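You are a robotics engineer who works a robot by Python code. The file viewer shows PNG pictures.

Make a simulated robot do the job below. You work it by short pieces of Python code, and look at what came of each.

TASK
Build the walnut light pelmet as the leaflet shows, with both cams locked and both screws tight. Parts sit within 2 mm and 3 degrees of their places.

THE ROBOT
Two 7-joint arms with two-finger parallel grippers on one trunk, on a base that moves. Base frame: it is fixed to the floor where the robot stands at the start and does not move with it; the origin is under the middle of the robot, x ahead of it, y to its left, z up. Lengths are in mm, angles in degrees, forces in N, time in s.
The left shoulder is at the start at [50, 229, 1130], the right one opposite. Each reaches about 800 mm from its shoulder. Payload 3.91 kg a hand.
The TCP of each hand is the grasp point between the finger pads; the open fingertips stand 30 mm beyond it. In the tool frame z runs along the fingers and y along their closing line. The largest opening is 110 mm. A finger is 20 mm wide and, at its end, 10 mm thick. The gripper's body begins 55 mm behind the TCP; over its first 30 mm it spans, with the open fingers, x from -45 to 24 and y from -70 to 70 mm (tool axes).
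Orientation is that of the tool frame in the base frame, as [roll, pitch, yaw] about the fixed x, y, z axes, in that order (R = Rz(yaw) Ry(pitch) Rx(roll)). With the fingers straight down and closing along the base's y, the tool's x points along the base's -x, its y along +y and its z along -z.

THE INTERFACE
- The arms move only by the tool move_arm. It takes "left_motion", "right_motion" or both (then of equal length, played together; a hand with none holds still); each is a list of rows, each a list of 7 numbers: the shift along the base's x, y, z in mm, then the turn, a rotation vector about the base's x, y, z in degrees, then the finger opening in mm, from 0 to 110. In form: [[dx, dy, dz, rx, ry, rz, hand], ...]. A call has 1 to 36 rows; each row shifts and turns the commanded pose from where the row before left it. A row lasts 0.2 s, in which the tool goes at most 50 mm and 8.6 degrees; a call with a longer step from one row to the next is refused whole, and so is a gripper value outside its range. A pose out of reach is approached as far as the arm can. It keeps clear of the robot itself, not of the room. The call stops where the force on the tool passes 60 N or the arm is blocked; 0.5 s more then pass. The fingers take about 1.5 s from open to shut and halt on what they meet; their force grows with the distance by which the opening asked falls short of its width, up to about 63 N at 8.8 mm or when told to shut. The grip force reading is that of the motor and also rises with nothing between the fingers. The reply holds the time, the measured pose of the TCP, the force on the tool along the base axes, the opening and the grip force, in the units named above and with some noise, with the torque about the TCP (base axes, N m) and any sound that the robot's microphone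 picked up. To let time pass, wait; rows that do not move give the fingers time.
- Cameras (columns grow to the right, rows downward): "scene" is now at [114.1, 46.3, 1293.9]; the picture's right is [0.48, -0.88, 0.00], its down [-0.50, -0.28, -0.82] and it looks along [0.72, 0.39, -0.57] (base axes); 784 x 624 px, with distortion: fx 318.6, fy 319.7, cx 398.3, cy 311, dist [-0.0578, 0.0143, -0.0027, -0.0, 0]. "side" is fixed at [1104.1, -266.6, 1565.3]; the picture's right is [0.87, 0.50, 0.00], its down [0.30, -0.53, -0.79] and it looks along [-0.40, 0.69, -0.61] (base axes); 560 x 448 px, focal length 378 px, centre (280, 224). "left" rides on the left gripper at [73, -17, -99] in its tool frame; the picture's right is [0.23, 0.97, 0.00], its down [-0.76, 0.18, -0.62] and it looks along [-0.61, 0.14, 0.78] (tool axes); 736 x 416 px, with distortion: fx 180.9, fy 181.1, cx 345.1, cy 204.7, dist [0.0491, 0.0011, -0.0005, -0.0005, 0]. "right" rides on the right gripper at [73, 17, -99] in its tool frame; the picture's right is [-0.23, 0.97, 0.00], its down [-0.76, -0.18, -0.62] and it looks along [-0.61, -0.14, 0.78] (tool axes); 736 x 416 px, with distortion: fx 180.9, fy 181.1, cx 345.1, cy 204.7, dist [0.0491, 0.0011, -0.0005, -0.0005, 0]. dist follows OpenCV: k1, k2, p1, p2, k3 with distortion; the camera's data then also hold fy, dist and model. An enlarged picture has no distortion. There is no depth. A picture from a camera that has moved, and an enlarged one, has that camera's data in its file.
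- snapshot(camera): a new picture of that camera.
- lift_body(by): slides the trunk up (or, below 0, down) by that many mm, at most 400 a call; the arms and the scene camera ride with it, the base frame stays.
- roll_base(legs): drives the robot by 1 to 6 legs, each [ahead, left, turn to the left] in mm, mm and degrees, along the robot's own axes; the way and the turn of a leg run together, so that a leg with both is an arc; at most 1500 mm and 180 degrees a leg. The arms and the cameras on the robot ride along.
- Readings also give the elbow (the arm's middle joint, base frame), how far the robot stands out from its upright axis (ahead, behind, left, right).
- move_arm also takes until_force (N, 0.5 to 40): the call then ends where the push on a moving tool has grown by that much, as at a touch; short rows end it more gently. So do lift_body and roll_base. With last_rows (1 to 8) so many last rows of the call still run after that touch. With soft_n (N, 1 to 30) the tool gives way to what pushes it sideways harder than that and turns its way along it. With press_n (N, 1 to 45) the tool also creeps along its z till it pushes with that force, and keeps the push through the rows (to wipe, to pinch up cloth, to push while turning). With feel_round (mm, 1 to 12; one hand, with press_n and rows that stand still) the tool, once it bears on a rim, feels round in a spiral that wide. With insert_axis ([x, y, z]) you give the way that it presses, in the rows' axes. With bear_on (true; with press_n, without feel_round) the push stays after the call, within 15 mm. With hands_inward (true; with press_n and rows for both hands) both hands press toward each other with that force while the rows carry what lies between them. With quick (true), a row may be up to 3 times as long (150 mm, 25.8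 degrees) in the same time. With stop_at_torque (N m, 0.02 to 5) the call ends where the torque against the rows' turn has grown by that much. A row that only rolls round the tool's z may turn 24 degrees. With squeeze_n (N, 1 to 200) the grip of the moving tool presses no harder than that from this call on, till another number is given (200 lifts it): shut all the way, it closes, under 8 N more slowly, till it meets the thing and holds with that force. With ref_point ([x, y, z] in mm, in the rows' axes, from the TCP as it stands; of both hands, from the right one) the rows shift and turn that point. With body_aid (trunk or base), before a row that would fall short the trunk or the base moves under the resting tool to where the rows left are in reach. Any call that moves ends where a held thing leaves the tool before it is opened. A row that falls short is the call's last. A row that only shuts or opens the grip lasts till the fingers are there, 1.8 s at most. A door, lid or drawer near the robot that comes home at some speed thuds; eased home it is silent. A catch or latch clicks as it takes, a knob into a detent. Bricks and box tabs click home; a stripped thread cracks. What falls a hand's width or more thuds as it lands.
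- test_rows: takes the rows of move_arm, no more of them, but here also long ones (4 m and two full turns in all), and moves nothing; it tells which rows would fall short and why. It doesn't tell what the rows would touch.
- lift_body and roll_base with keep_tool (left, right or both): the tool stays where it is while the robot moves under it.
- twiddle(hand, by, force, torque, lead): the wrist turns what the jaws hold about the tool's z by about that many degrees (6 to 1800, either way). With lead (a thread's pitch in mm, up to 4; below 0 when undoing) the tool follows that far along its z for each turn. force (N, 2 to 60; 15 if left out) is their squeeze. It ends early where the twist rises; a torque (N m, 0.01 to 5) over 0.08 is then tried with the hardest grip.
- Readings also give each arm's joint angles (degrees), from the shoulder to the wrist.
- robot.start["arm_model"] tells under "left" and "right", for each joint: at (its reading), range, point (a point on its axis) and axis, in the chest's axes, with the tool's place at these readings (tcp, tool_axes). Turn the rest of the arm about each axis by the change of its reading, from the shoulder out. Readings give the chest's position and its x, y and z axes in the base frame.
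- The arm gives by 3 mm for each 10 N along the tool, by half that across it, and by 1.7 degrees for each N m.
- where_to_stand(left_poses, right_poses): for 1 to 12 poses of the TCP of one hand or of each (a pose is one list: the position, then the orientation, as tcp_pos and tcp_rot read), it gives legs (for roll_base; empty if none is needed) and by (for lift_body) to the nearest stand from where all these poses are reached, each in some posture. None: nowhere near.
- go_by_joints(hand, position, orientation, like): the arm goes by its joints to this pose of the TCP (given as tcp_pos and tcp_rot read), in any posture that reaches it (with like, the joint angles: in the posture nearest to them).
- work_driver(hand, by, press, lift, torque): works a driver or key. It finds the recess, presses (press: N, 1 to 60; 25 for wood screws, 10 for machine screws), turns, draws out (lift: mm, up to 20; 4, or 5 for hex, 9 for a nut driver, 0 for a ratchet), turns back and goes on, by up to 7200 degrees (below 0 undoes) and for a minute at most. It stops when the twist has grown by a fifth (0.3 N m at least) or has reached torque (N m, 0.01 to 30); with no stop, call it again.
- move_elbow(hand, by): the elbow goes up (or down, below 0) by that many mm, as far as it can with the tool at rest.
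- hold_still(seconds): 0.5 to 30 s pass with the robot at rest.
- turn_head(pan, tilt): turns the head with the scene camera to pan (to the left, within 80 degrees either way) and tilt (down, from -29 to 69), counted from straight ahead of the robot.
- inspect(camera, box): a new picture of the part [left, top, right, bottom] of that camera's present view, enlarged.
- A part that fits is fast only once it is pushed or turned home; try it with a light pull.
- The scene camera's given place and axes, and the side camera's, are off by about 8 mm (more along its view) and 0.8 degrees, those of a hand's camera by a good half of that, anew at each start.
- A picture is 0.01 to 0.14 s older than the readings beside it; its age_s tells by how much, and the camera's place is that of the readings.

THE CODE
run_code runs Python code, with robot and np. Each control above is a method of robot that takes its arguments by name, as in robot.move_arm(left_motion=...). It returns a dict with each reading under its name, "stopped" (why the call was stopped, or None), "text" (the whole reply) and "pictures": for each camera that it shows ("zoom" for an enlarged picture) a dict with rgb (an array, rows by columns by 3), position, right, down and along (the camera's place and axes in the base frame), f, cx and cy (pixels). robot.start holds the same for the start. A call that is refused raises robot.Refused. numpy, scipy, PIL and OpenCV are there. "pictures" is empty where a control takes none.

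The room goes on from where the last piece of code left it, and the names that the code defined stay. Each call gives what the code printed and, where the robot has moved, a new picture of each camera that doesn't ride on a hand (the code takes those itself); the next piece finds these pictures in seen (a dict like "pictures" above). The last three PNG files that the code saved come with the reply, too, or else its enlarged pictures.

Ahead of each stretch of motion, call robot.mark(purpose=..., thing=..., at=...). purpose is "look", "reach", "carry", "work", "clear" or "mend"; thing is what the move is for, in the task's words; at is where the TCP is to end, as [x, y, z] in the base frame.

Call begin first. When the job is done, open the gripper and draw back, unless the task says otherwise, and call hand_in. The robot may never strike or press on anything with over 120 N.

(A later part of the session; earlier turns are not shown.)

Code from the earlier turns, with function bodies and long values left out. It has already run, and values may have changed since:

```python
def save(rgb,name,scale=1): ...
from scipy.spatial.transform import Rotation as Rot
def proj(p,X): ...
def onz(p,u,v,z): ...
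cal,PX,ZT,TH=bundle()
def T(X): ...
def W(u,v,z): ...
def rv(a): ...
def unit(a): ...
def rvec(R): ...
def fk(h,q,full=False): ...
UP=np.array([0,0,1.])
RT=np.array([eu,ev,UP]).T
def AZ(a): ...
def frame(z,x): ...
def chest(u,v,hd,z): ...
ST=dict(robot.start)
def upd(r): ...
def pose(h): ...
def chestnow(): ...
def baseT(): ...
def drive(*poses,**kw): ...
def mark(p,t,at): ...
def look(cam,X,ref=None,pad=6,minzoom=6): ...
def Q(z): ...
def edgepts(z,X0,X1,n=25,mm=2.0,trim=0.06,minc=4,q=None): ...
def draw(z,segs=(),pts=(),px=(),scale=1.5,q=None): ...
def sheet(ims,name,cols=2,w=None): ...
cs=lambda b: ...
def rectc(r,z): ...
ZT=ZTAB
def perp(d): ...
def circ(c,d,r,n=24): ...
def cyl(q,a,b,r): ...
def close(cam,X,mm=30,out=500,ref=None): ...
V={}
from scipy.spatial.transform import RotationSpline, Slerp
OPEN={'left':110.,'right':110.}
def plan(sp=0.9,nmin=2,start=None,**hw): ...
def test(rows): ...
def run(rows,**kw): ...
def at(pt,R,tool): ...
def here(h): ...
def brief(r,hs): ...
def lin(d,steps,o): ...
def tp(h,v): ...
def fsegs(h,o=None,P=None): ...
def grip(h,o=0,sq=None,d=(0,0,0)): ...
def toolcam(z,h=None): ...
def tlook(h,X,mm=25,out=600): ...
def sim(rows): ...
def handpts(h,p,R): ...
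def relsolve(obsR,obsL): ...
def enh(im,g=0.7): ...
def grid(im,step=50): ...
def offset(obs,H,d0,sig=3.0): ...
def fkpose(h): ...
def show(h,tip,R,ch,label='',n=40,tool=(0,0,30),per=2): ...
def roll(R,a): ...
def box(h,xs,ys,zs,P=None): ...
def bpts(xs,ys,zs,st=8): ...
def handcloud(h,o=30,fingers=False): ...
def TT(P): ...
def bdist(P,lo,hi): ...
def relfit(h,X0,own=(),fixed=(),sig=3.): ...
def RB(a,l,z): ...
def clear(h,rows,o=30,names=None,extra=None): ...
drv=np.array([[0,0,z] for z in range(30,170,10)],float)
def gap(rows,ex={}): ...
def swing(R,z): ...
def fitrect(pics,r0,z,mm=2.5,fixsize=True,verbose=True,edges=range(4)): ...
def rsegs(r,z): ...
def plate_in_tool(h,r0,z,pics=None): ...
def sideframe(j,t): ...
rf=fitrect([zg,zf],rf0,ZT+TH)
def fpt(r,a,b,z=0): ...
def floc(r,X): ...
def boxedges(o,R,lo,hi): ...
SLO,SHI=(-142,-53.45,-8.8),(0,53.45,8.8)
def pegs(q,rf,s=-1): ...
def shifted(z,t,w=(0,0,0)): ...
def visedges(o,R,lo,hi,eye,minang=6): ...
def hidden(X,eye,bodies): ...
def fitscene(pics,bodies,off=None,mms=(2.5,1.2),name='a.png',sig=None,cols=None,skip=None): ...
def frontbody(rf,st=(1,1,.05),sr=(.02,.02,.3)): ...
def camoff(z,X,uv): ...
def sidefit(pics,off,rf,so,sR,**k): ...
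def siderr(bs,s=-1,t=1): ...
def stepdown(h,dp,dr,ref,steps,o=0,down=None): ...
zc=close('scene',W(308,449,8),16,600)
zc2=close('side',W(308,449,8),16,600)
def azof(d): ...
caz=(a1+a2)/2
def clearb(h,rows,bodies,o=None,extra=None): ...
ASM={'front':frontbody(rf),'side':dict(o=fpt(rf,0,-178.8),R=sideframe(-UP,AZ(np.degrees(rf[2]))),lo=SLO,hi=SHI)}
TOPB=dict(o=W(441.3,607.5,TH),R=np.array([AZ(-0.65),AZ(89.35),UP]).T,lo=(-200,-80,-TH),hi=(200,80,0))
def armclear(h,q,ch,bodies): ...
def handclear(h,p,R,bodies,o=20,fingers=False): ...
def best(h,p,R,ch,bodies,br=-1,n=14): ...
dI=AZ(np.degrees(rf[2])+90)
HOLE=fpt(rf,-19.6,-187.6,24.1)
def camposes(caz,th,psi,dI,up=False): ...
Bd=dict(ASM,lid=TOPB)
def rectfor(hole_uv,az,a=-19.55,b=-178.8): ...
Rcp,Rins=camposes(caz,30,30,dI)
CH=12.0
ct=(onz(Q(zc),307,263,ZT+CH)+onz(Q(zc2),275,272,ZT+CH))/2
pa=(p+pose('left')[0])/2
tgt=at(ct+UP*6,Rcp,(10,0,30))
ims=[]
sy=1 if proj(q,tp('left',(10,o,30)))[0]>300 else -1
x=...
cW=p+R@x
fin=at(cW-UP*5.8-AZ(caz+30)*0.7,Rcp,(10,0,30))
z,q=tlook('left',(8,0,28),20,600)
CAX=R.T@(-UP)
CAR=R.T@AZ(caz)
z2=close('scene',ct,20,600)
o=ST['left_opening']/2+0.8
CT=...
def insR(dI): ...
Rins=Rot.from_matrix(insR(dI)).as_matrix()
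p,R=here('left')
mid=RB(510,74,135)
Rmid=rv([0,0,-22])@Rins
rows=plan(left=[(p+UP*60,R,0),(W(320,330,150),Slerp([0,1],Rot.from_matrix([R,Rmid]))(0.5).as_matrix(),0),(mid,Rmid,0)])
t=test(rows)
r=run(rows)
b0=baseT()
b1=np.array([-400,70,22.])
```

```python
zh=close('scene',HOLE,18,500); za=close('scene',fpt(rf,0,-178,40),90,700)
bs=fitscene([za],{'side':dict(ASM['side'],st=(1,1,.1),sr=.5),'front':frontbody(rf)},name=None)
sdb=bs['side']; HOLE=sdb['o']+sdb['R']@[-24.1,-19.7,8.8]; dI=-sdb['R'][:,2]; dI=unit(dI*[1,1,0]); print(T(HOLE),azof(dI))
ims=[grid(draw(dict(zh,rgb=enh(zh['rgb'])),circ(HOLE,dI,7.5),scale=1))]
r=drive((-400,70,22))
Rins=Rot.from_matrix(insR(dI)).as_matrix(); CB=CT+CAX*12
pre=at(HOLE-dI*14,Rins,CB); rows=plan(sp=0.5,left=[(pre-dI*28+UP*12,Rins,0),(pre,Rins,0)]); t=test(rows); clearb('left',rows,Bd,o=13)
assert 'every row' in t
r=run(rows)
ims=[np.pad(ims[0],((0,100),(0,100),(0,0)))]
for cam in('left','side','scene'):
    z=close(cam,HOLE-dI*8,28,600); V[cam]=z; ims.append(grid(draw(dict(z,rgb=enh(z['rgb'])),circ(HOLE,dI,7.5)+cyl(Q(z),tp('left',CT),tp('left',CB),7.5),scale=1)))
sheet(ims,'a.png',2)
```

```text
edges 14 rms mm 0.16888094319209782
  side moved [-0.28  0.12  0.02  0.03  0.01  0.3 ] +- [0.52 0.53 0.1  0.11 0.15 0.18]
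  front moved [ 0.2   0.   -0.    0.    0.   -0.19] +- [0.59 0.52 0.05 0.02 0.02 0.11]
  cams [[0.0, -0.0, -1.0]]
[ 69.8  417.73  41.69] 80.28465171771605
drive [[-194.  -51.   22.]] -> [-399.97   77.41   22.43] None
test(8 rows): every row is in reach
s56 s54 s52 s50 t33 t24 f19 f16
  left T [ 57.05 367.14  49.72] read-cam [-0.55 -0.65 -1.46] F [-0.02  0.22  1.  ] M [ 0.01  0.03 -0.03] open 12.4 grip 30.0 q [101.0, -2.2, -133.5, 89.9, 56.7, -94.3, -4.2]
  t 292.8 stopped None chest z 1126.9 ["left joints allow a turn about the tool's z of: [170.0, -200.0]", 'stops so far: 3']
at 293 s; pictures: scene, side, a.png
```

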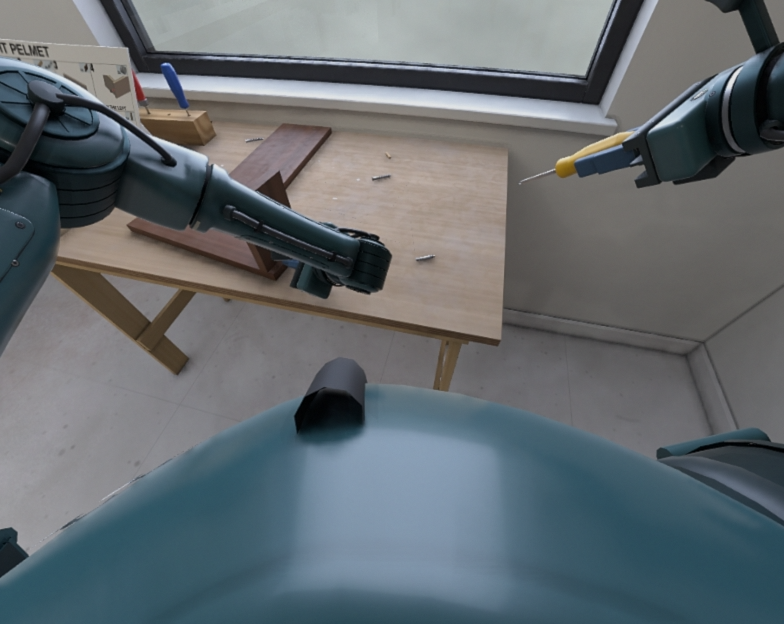

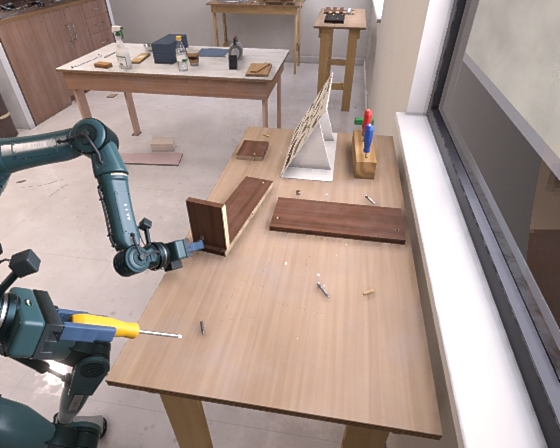

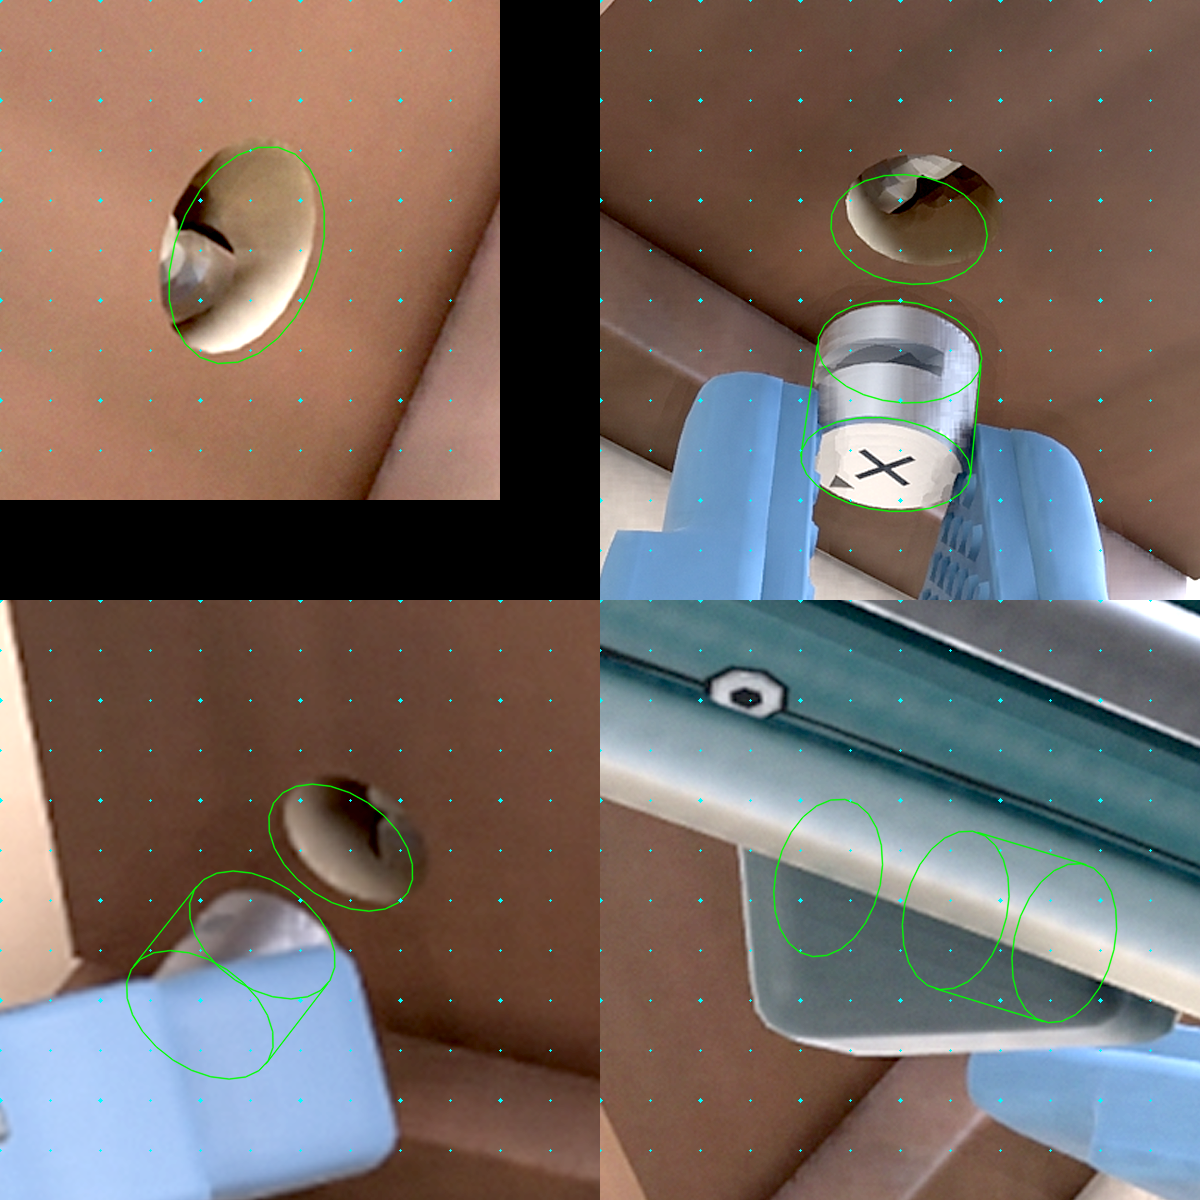

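```python
dl=offset([(V['left'],(322,209),(300,352)),(V['side'],(355,240),(276,349))],HOLE,HOLE-tp('left',CB),sig=1.5); print('along',dl@dI,'up',dl[2],'side',dl@np.cross(dI,UP))
p,R=here('left'); print('turn',RT.T@rvec(Rins@R.T))
r=run(plan(sp=0.12,left=[(at(p+R@CB+dl-dI*3.5,Rins,CB),Rins,0)]))
ims=[]
for cam in('left','side'):
    z=close(cam,HOLE-dI*3,17,700); V[cam]=z; ims.append(grid(draw(dict(z,rgb=enh(z['rgb'])),circ(tp('left',CB),dI,7.5)+circ(tp('left',CB)+dI*3.5,dI,7.5) if cam=='left' else [],scale=1)))
sheet(ims,'a.png',2)
```

```text
offset [ 2.58 15.77  0.65] prior [ 2.63 14.56 -1.12] res [ 0.44 -0.58 -0.22  0.58 -0.33  0.74  1.18]
along 15.976749048169678 up 0.6512661727465421 side -0.12071159392577135
turn [ 0.18  0.11 -0.13]
  left T [ 59.47 380.01  49.6 ] read-cam [ 0.58 -1.06  0.36] F [ 0.28 -0.11 -0.2 ] M [-0.   -0.01  0.04] open 12.4 grip 30.9 q [100.5, -0.2, -133.1, 89.8, 54.8, -94.3, -5.7]
  t 294.2 stopped None chest z 1126.5 ["left joints allow a turn about the tool's z of: [170.0, -250.0]", 'stops so far: 3']
at 294 s; pictures: scene, side, a.png
```

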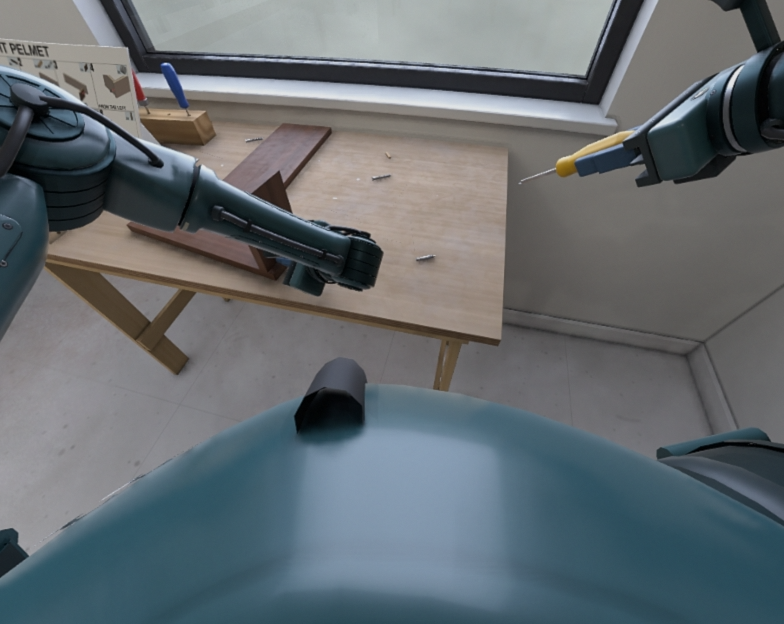

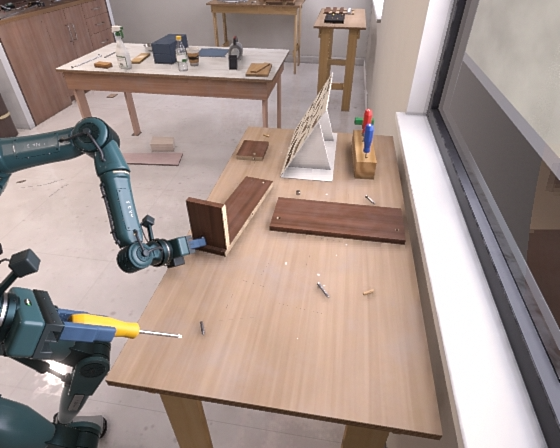

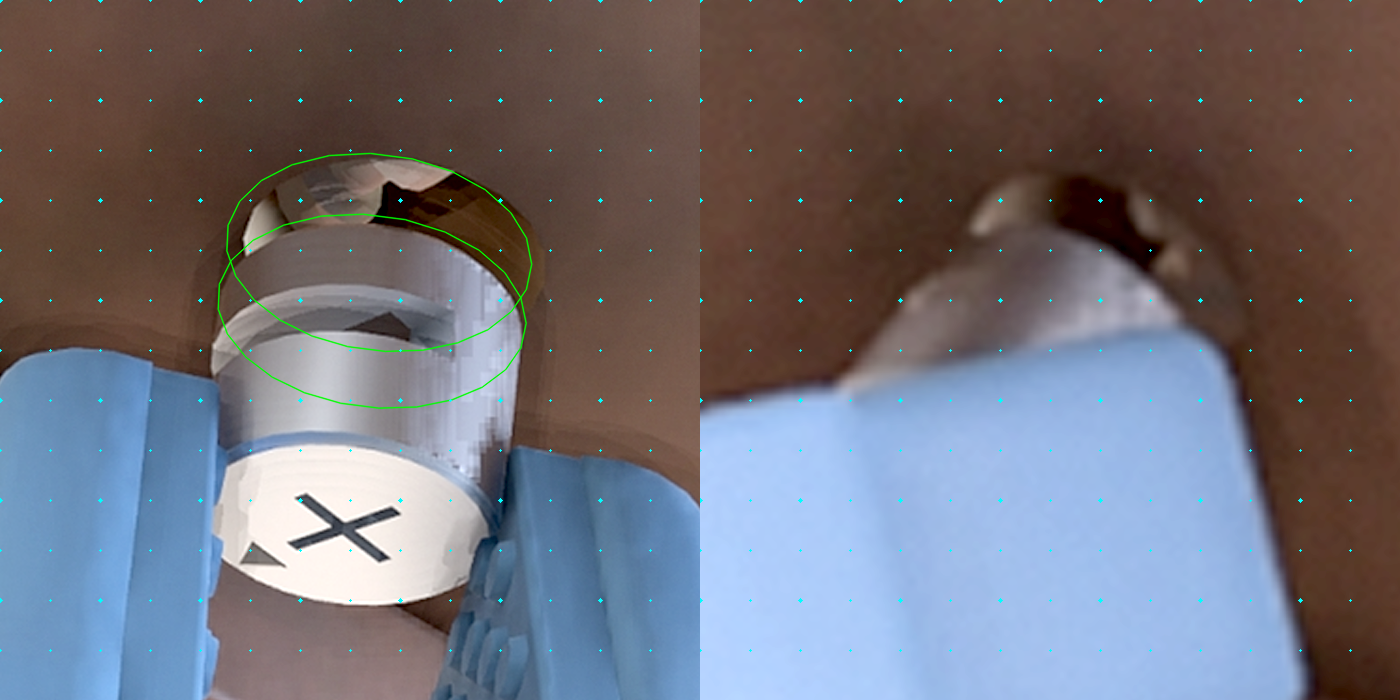

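```python
p,R=here('left'); z0=fkpose('left')[0]; mark('work','cam',p+dI*9.5)
rows=lin(dI,[0.8,1.0,1.0,0.8,0.7,0.7,0.8,0.9,0.9,0.9,0.8],0); rows[:2,:3]+=R[:,1]*0.31
r=run({'left':rows},until_force=3); print('went',(fkpose('left')[0]-z0)@dI, RT.T@(fkpose('left')[0]-z0))
ims=[]
for cam in('left','side'):
    z=close(cam,HOLE-dI*3,17,700); V[cam]=z; ims.append(grid(enh(z['rgb'])))
sheet(ims,'a.png',2)
zf=look('side',cs('front'),pad=6); rf1=fitrect([zf],rf,ZT+TH); print(rf)
```

```text
left T [ 60.72 388.56  50.3 ] read-cam [-0.41 -1.45 -0.74] F [-1.5  -0.28 -0.7 ] M [-0.06  0.01  0.04] open 12.4 grip 30.9 q [100.6, 0.8, -133.4, 89.8, 54.3, -93.6, -6.1]
  t 296.6 stopped None chest z 1126.5 ["left joints allow a turn about the tool's z of: [170.0, -250.0]", 'stops so far: 3']
went 8.182710148385809 [ 1.03  8.13 -0.02]
rect [ 122.5   599.88   -0.17  105.46 -398.95] -9.842525565432194 rms 0.18076373398257628 [(0, 25), (1, 24), (2, 15), (3, 12)]
[ 122.08  599.05   -0.17  105.46 -398.95]
at 297 s; pictures: scene, side, a.png
```

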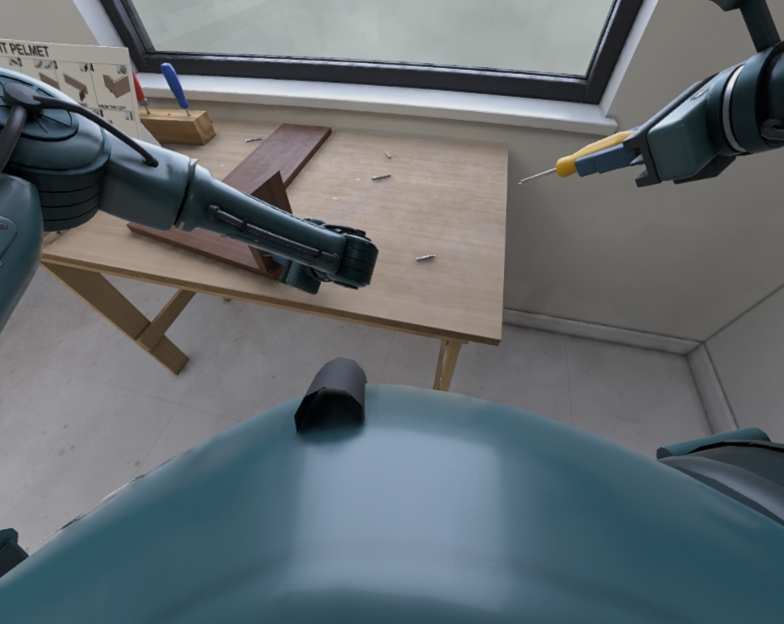

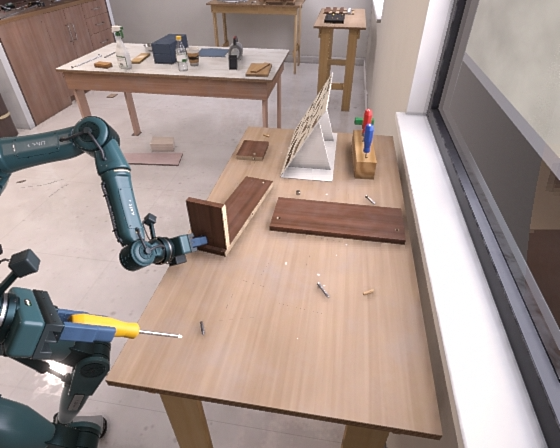

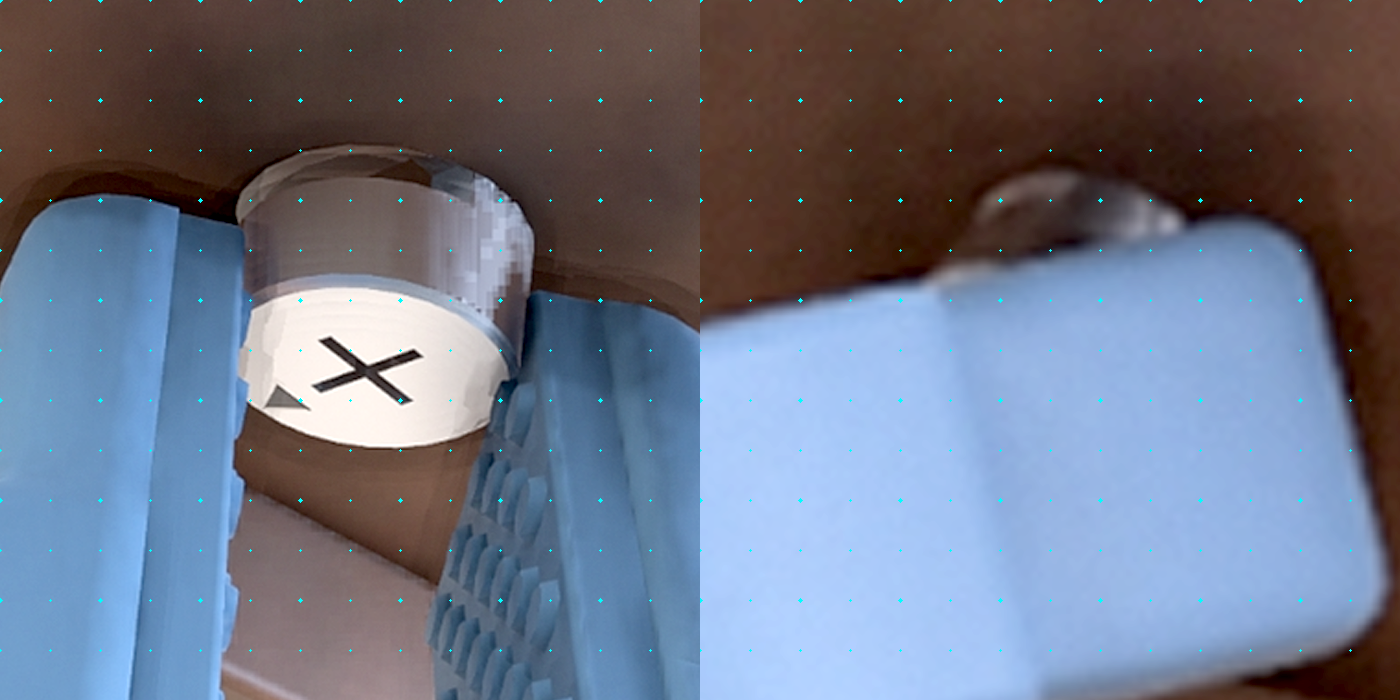

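```python
r=run({'left':np.r_[lin(dI,[0.8,0.8,0.7,0.5],0),np.zeros((2,7))]},until_force=3); print('went',(fkpose('left')[0]-z0)@dI)
ims=[]
for cam in('left','side'):
    z=close(cam,HOLE-dI*3,17,700); V[cam]=z; ims.append(grid(enh(z['rgb'])))
sheet(ims,'a.png',2)
zf=look('side',cs('front'),pad=6); rf2=fitrect([zf],rf1,ZT+TH)
```

```text
left T [ 60.79 391.11  50.4 ] read-cam [ 0.58 -1.52 -0.14] F [ 0.74  0.25 -0.2 ] M [-0.02 -0.02 -0.03] open 12.4 grip 30.4 q [100.5, 1.7, -132.5, 90.1, 53.5, -94.1, -6.9]
  t 298.0 stopped stopped in row 4 (left hand): the force on the tool changed by as much as was asked; the commanded pose now lies on the row's line, as far along as the tool got chest z 1122.0 ["left joints allow a turn about the tool's z of: [170.0, -250.0]", 'stops so far: 3', "stopped in row 4 (left hand): the force on the tool changed by as much as was asked; the commanded pose now lies on the row's line, as far along as the tool got"]
went 10.160613019016907
rect [ 122.77  600.42   -0.17  105.46 -398.95] -9.814680155391336 rms 0.2714578030354271 [(0, 25), (1, 24), (2, 16), (3, 12)]
at 298 s; pictures: scene, side, a.png
```

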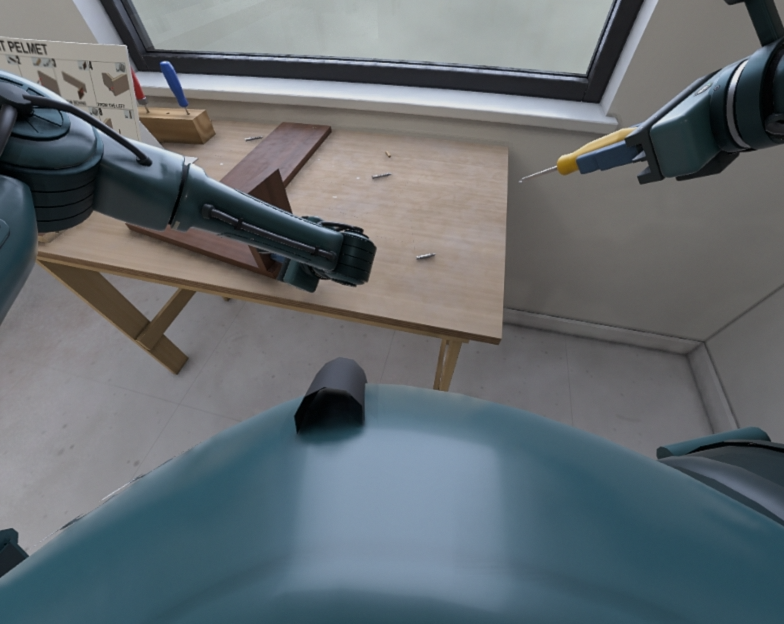

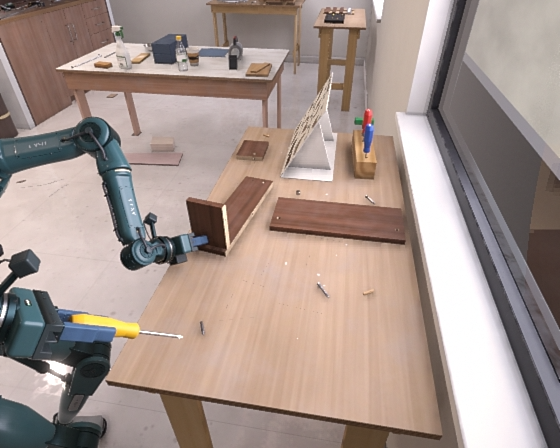

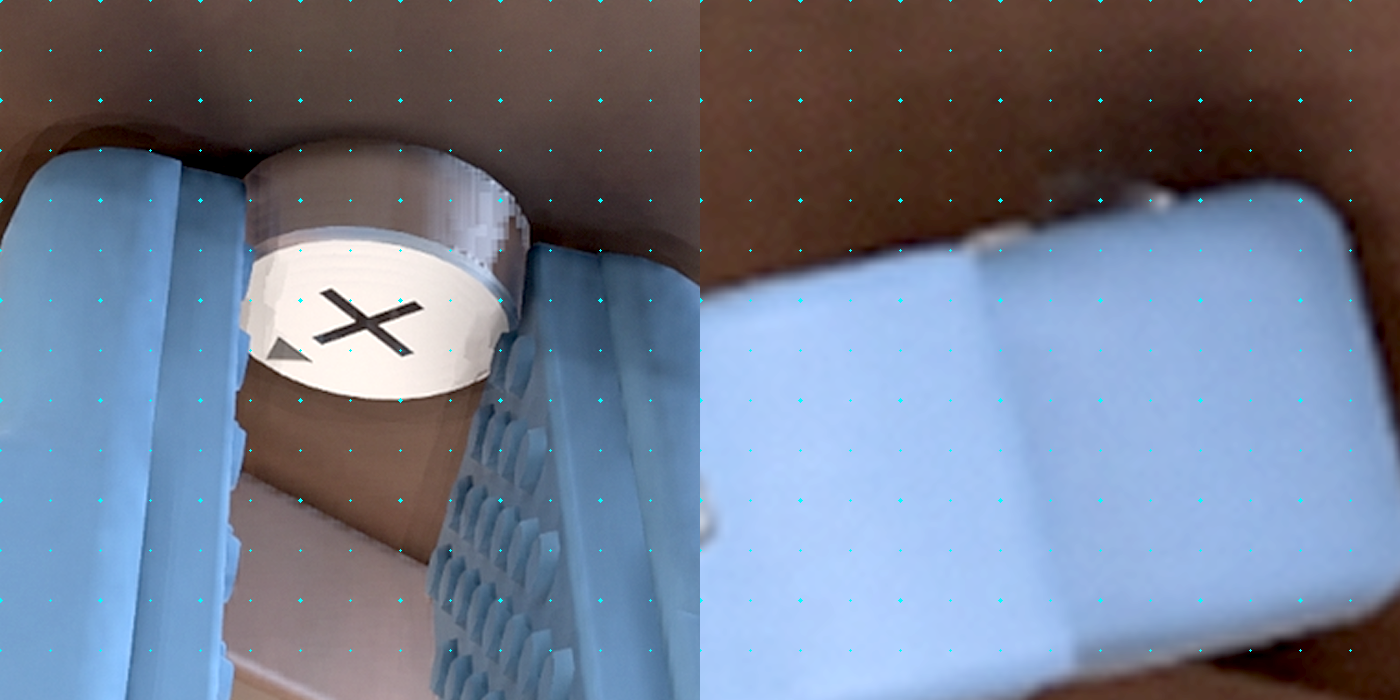

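```python
z0=fkpose('left')[0]
r=run({'left':np.array([[*(-dI*0.4),0,0,0,19],[*(-dI*3),0,0,0,19],[*(-dI*3.5),0,0,0,19],[*(-dI*2),0,0,0,19]])})
z=close('left',HOLE-dI*3,17,600); ims=[grid(enh(z['rgb']))]
z=close('side',HOLE-dI*3,17,600); ims.append(grid(enh(z['rgb']))); sheet(ims,'a.png')
```

```text
left T [ 61.15 382.08  49.06] read-cam [-0.08 -0.74  0.6 ] F [0.04 0.09 1.2 ] M [0.01 0.01 0.03] open 19.5 grip 0.1 q [100.3, 0.8, -131.9, 90.0, 53.8, -94.9, -6.8]
  t 299.1 stopped None chest z 1122.0 ["left joints allow a turn about the tool's z of: [170.0, -250.0]", 'stops so far: 3']
at 299 s; pictures: scene, side, a.png
```

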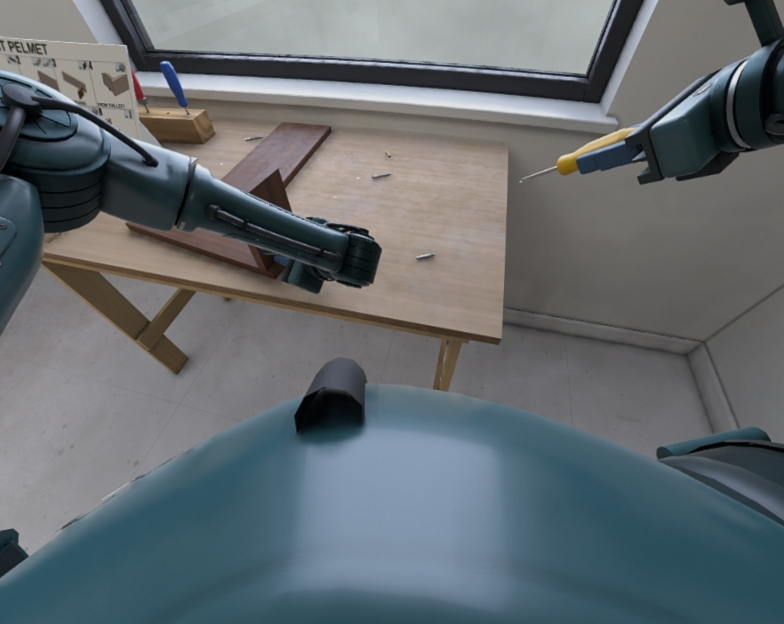

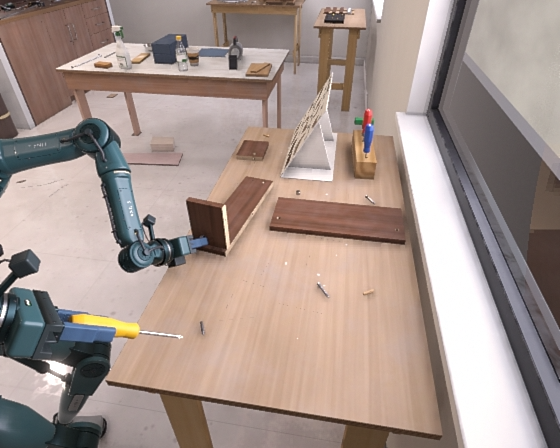

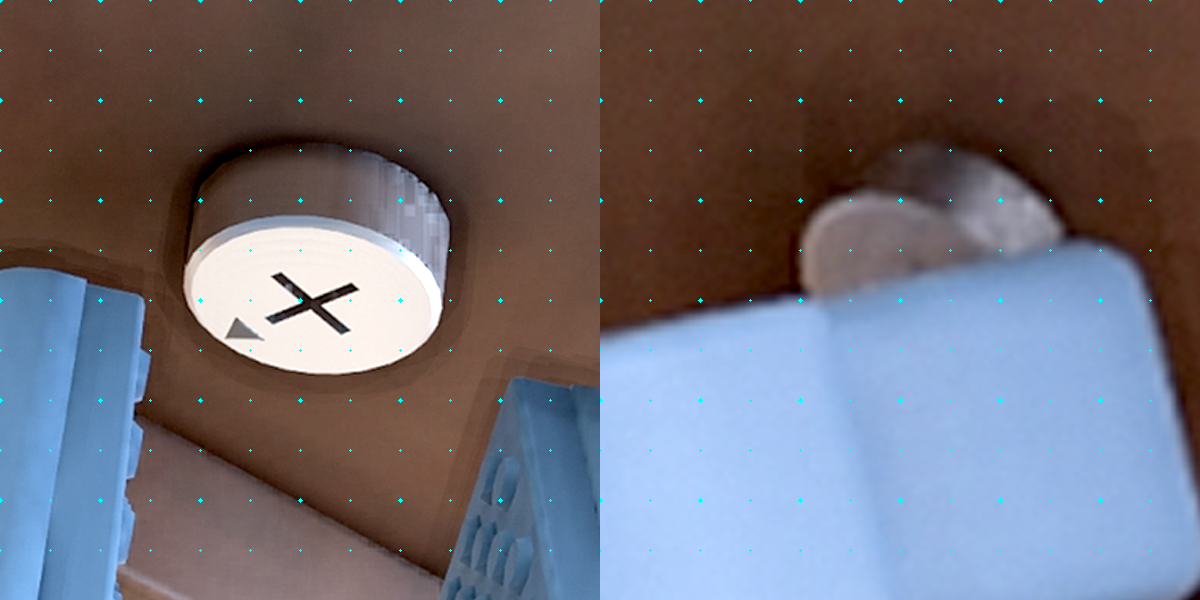

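```python
z1=fkpose('left')[0]; print('back',(z1-z0)@dI)
rows=np.r_[[[0,0,0,0,0,0,0]]*3,lin(dI,[1,1.2,1.2,1.2,1.1,1,1,0.8,0.7,0.6,0.6],0)]
r=run({'left':rows},until_force=3.5); print('went',(fkpose('left')[0]-z0)@dI)
ims=[grid(enh(close(cam,HOLE-dI*3,17,600)['rgb'])) for cam in('left','side')]; sheet(ims,'a.png')
zf=look('side',cs('front'),pad=6); rf3=fitrect([zf],rf2,ZT+TH)
```

```text
back -8.664997860162996
  left T [ 62.47 392.69  50.31] read-cam [-0.2  -2.16 -2.45] F [-0.71 -2.94  0.3 ] M [ 0.02  0.   -0.01] open 0.0 grip 0.1 q [100.4, 1.9, -132.3, 90.1, 53.1, -94.0, -7.2]
  t 302.6 stopped None chest z 1122.0 ["left joints allow a turn about the tool's z of: [170.0, -250.0]", 'stops so far: 3']
went 0.003779759057408648
rect [ 123.11  601.66   -0.17  105.46 -398.95] -9.826676312568939 rms 0.15293068918142172 [(0, 25), (1, 24), (2, 16), (3, 12)]
at 303 s; pictures: scene, side, a.png
```

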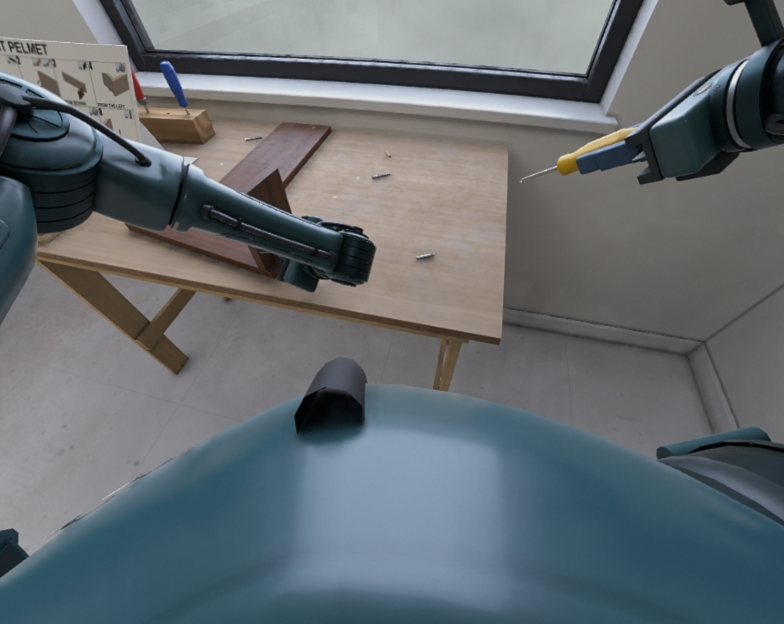

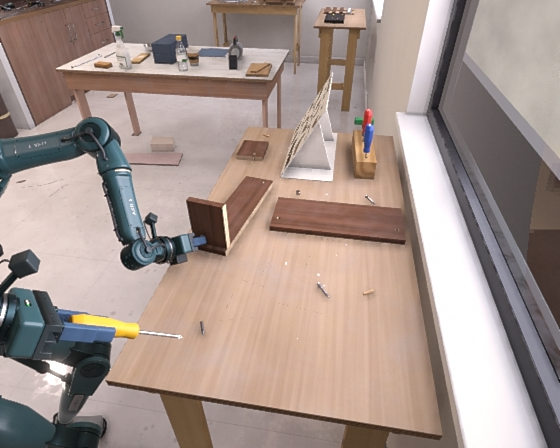

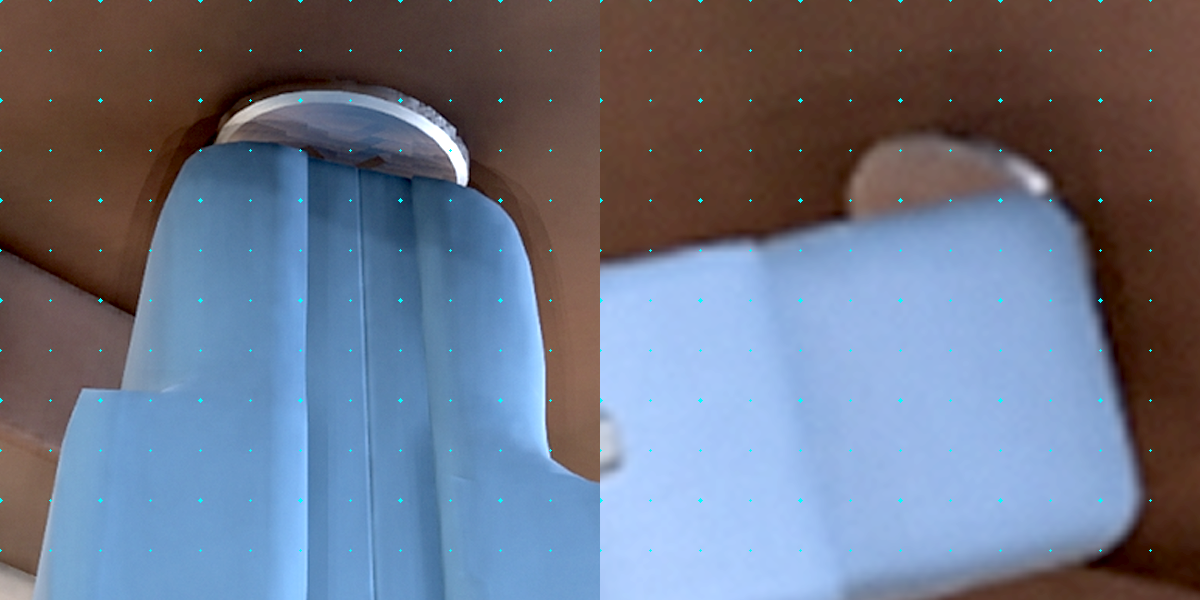

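```python
rf=rf3.copy()
def asm(rf,two=False):
    a=AZ(np.degrees(rf[2])); B={'front':frontbody(rf),'side':dict(o=fpt(rf,0,-178.8),R=sideframe(-UP,a),lo=SLO,hi=SHI,st=(.5,.5,.2),sr=.3)}
    if two: B['side2']=dict(o=fpt(rf,0,178.8),R=sideframe(-UP,a),lo=SLO,hi=SHI,st=(.5,.5,.2),sr=.3)
    return B
Bd=dict(asm(rf),lid=TOPB)
p,R=here('left'); hd=baseT()[2]; Rv=frame(-UP,AZ(80+hd)); pc=RB(520,225,255); Rm=Slerp([0,1],Rot.from_matrix([R,Rv]))
rows=plan(left=[(p-dI*45+UP*10,R,10),(W(40,335,230),Rm(0.55).as_matrix(),60),(pc,Rv,110)]); t=test(rows); clearb('left',rows,Bd); gap(rows,{'right':drv})
assert 'every row' in t
mark('reach','front board',fpt(rf,0,-47,14)); r=run(rows); print('elbow',T(r['left_elbow']),T(r['right_elbow']))
b0=baseT(); b1=np.array([-420,335,0.])
for f in np.linspace(0,1,5):
    ch=chest(*(b0+(b1-b0)*f),1123); o=[]
    for h in('left','right'):
        pp,RR=fk(h,ST[h+'_joint angles']); o+=[round(armclear(h,ST[h+'_joint angles'],ch,Bd)),round(handclear(h,ch[0]+ch[1]@pp,ch[1]@RR,Bd,OPEN[h],True))]
    print(o)
```

```text
test(13 rows): every row is in reach
s5 s28 s44 s47 s49 s54 s59 s60 s59 s60 s66 s75 s78
gap [224, 210, 187, 188, 195, 215, 242, 283, 335, 394, 436, 458, 465]
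  left T [ -0.2  483.43 253.71] read-cam [-0.37 -2.62  0.44] F [-0.2  -0.24  0.  ] M [0.01 0.04 0.  ] open 107.8 grip 0.0 q [112.4, 37.7, -96.0, 77.3, 106.0, -101.3, -59.9]
  t 305.7 stopped None chest z 1123.3 ["left joints allow a turn about the tool's z of: [110.0, -240.0]", 'stops so far: 3']
elbow [-283.64  554.81  379.35] [-146.35 -405.55  292.25]
[246, 79, 342, 238]
[245, 95, 347, 236]
[249, 105, 359, 235]
[257, 118, 363, 235]
[266, 134, 375, 235]
at 306 s; pictures: scene, side
```

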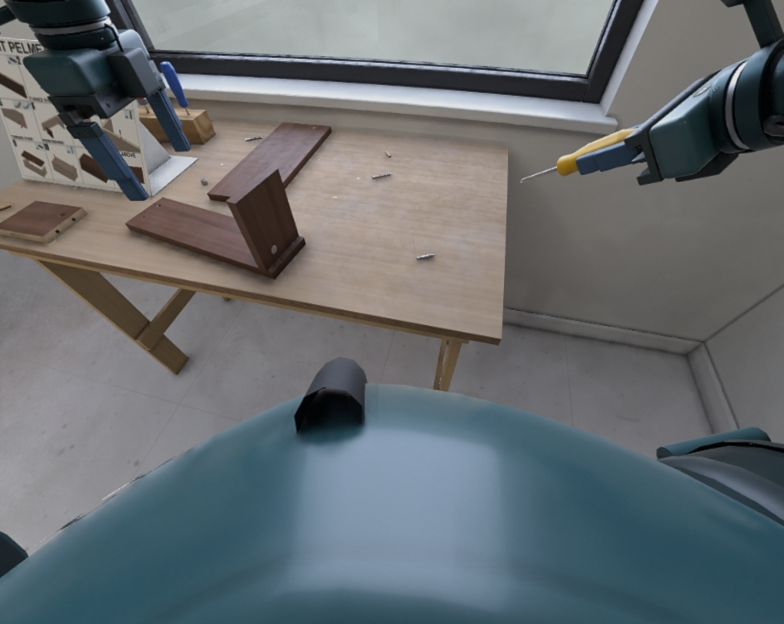

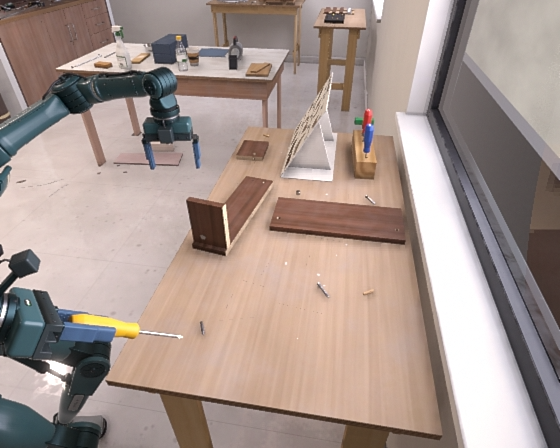

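```python
r=drive((-420,335,0))
azf=np.degrees(rf[2]); Rv=frame(-UP,AZ(azf+90)); gp=fpt(rf,0,-47); pre=at(gp+UP*9,Rv,(0,0,30))
rows=plan(sp=0.8,left=[(pre+UP*70,Rv,110),(pre,Rv,110)]); t=test(rows); clearb('left',rows,Bd); assert 'every row' in t
r=run(rows)
def lookedges(h,rf,b0,b1):
    return look(h,[fpt(rf,a,b) for a in(-56,56) for b in(b0,b1)],pad=10)
zl=lookedges('left',rf,-110,60); c=rectc(rf,ZT+TH)
def lateral(h,z,rf,b0,b1,half=53.2,zz=0):
    "the long edges as the hand camera sees them: y in the tool at both ends"
    q=Q(z); p,R=here(h); o=[]
    for a in(-half,half):
        pts=edgepts(z,fpt(rf,a,b0,zz),fpt(rf,a,b1,zz),n=30,mm=4.0); X=np.array([R.T@(onz(q,u,v,ZT+TH+zz)-p) for u,v in pts]); k=np.polyfit(X[:,0],X[:,1],1); o.append(k); z.setdefault('px',[]).extend(pts)
    o=np.array(o); print('edges y',o[:,1],'slope deg',np.degrees(o[:,0])); return o[:,1].mean(),np.degrees(o[:,0].mean())
dy,da=lateral('left',zl,rf,-30,60)
save(draw(zl,fsegs('left'),px=zl['px'],scale=1.6),'a.png')
```

```text
drive [[ 27. 257. -22.]] -> [-423.12  328.08    0.13] None
test(9 rows): every row is in reach
s128 s120 s114 s101 s85 f56 f29 f14 f9
  left T [115.22 555.74  56.79] read-cam [ 0.32 -1.61  0.76] F [-0.29 -0.21 -0.8 ] M [-0.01  0.   -0.02] open 107.8 grip 0.1 q [94.0, 38.1, -102.9, 80.4, 95.2, -80.2, -58.7]
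  t 310.8 stopped None chest z 1122.9 ["left joints allow a turn about the tool's z of: [110.0, -230.0]", 'stops so far: 3']
edges y [-53.39  51.14] slope deg [-0.17  0.33]
at 311 s; pictures: scene, side, a.png
```

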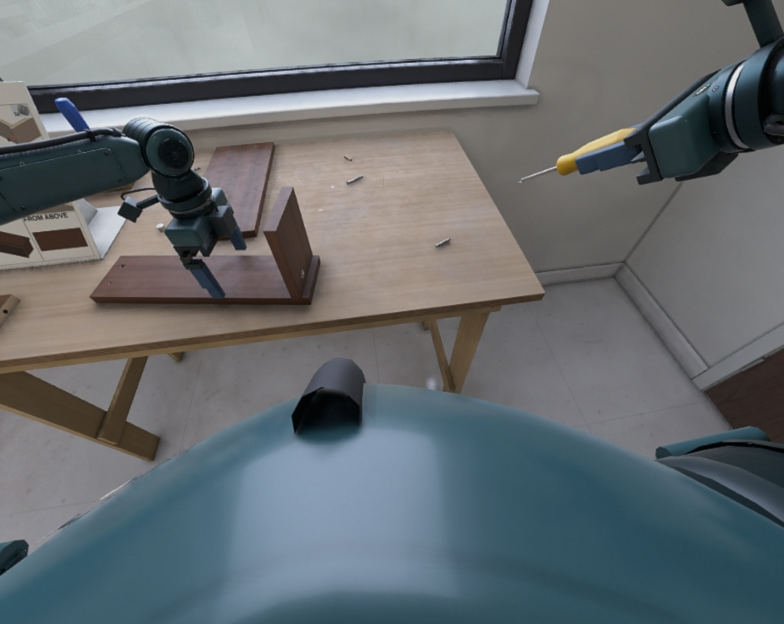

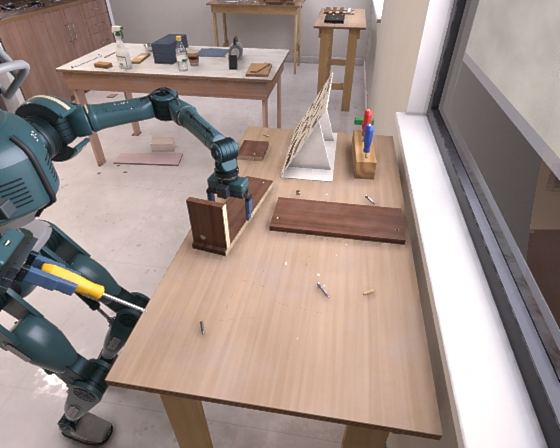

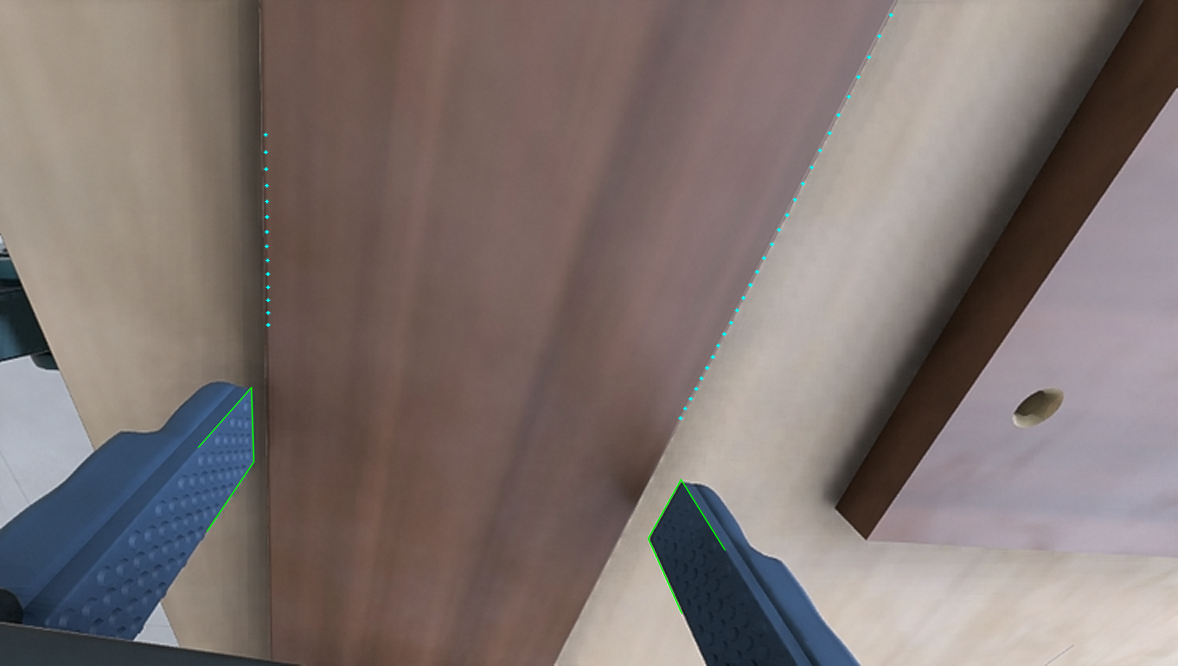

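```python
import inspect as _ins
import dis
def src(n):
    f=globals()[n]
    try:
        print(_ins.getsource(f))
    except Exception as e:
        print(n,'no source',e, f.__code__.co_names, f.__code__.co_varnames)
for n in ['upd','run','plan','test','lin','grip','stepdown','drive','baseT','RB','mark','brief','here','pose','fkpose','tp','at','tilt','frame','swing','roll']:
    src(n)
```

```text
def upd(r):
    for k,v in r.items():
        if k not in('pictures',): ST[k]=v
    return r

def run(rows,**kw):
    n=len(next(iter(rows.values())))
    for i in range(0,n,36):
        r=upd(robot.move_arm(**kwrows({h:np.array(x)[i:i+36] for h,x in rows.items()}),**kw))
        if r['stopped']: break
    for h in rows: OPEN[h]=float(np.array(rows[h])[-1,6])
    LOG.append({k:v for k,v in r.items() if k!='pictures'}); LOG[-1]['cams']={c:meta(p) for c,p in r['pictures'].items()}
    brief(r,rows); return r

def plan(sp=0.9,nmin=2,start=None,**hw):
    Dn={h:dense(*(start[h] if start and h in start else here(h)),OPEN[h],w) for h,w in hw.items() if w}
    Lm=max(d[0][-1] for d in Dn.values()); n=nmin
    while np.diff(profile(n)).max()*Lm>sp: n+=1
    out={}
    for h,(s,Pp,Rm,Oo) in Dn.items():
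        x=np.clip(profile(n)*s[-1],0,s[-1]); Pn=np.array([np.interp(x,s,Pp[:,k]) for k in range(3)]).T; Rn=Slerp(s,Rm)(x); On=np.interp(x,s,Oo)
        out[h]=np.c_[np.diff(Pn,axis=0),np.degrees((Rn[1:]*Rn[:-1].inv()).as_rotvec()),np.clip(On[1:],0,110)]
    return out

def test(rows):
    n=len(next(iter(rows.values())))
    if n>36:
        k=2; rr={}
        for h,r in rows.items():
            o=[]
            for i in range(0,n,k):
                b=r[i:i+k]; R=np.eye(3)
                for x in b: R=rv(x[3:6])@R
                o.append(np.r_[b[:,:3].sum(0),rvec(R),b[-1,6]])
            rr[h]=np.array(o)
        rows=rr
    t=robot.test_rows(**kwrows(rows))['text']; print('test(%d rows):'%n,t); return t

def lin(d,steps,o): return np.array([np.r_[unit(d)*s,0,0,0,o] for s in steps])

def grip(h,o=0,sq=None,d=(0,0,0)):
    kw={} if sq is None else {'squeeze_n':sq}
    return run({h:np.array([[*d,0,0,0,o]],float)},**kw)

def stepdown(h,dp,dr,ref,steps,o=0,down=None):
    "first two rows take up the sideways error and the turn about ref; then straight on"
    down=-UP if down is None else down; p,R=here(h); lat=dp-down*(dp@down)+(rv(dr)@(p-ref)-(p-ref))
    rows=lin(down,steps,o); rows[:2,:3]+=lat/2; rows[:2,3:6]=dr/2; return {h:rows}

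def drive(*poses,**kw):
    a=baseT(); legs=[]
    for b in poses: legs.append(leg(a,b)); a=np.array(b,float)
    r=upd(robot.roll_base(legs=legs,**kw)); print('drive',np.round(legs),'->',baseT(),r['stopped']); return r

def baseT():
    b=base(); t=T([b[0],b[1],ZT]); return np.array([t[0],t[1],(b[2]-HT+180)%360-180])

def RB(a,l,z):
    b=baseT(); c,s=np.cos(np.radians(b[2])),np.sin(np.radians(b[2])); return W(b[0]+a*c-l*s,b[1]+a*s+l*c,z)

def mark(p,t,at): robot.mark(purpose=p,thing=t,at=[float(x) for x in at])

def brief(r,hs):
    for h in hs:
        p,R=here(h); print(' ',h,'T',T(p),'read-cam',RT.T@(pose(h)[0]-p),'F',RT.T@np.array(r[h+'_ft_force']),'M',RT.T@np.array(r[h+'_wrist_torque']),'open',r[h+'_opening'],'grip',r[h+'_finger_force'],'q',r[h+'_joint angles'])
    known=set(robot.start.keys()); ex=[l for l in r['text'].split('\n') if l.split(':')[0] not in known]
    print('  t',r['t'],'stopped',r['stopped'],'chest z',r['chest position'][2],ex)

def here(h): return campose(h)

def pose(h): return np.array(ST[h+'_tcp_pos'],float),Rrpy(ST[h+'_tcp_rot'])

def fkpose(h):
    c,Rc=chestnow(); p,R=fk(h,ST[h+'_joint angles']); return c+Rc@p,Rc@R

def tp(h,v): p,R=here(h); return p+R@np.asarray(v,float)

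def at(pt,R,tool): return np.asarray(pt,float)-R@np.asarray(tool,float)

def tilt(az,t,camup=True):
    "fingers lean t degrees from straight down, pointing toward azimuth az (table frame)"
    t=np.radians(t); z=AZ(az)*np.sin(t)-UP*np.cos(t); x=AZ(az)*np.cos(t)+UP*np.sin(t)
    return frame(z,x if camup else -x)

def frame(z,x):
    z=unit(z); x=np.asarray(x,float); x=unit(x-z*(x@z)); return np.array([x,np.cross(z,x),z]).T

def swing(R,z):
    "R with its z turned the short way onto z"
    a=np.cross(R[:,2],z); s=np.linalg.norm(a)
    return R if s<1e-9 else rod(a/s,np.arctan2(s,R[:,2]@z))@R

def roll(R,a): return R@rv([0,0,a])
at 311 s; pictures: none, as the robot has not moved
```

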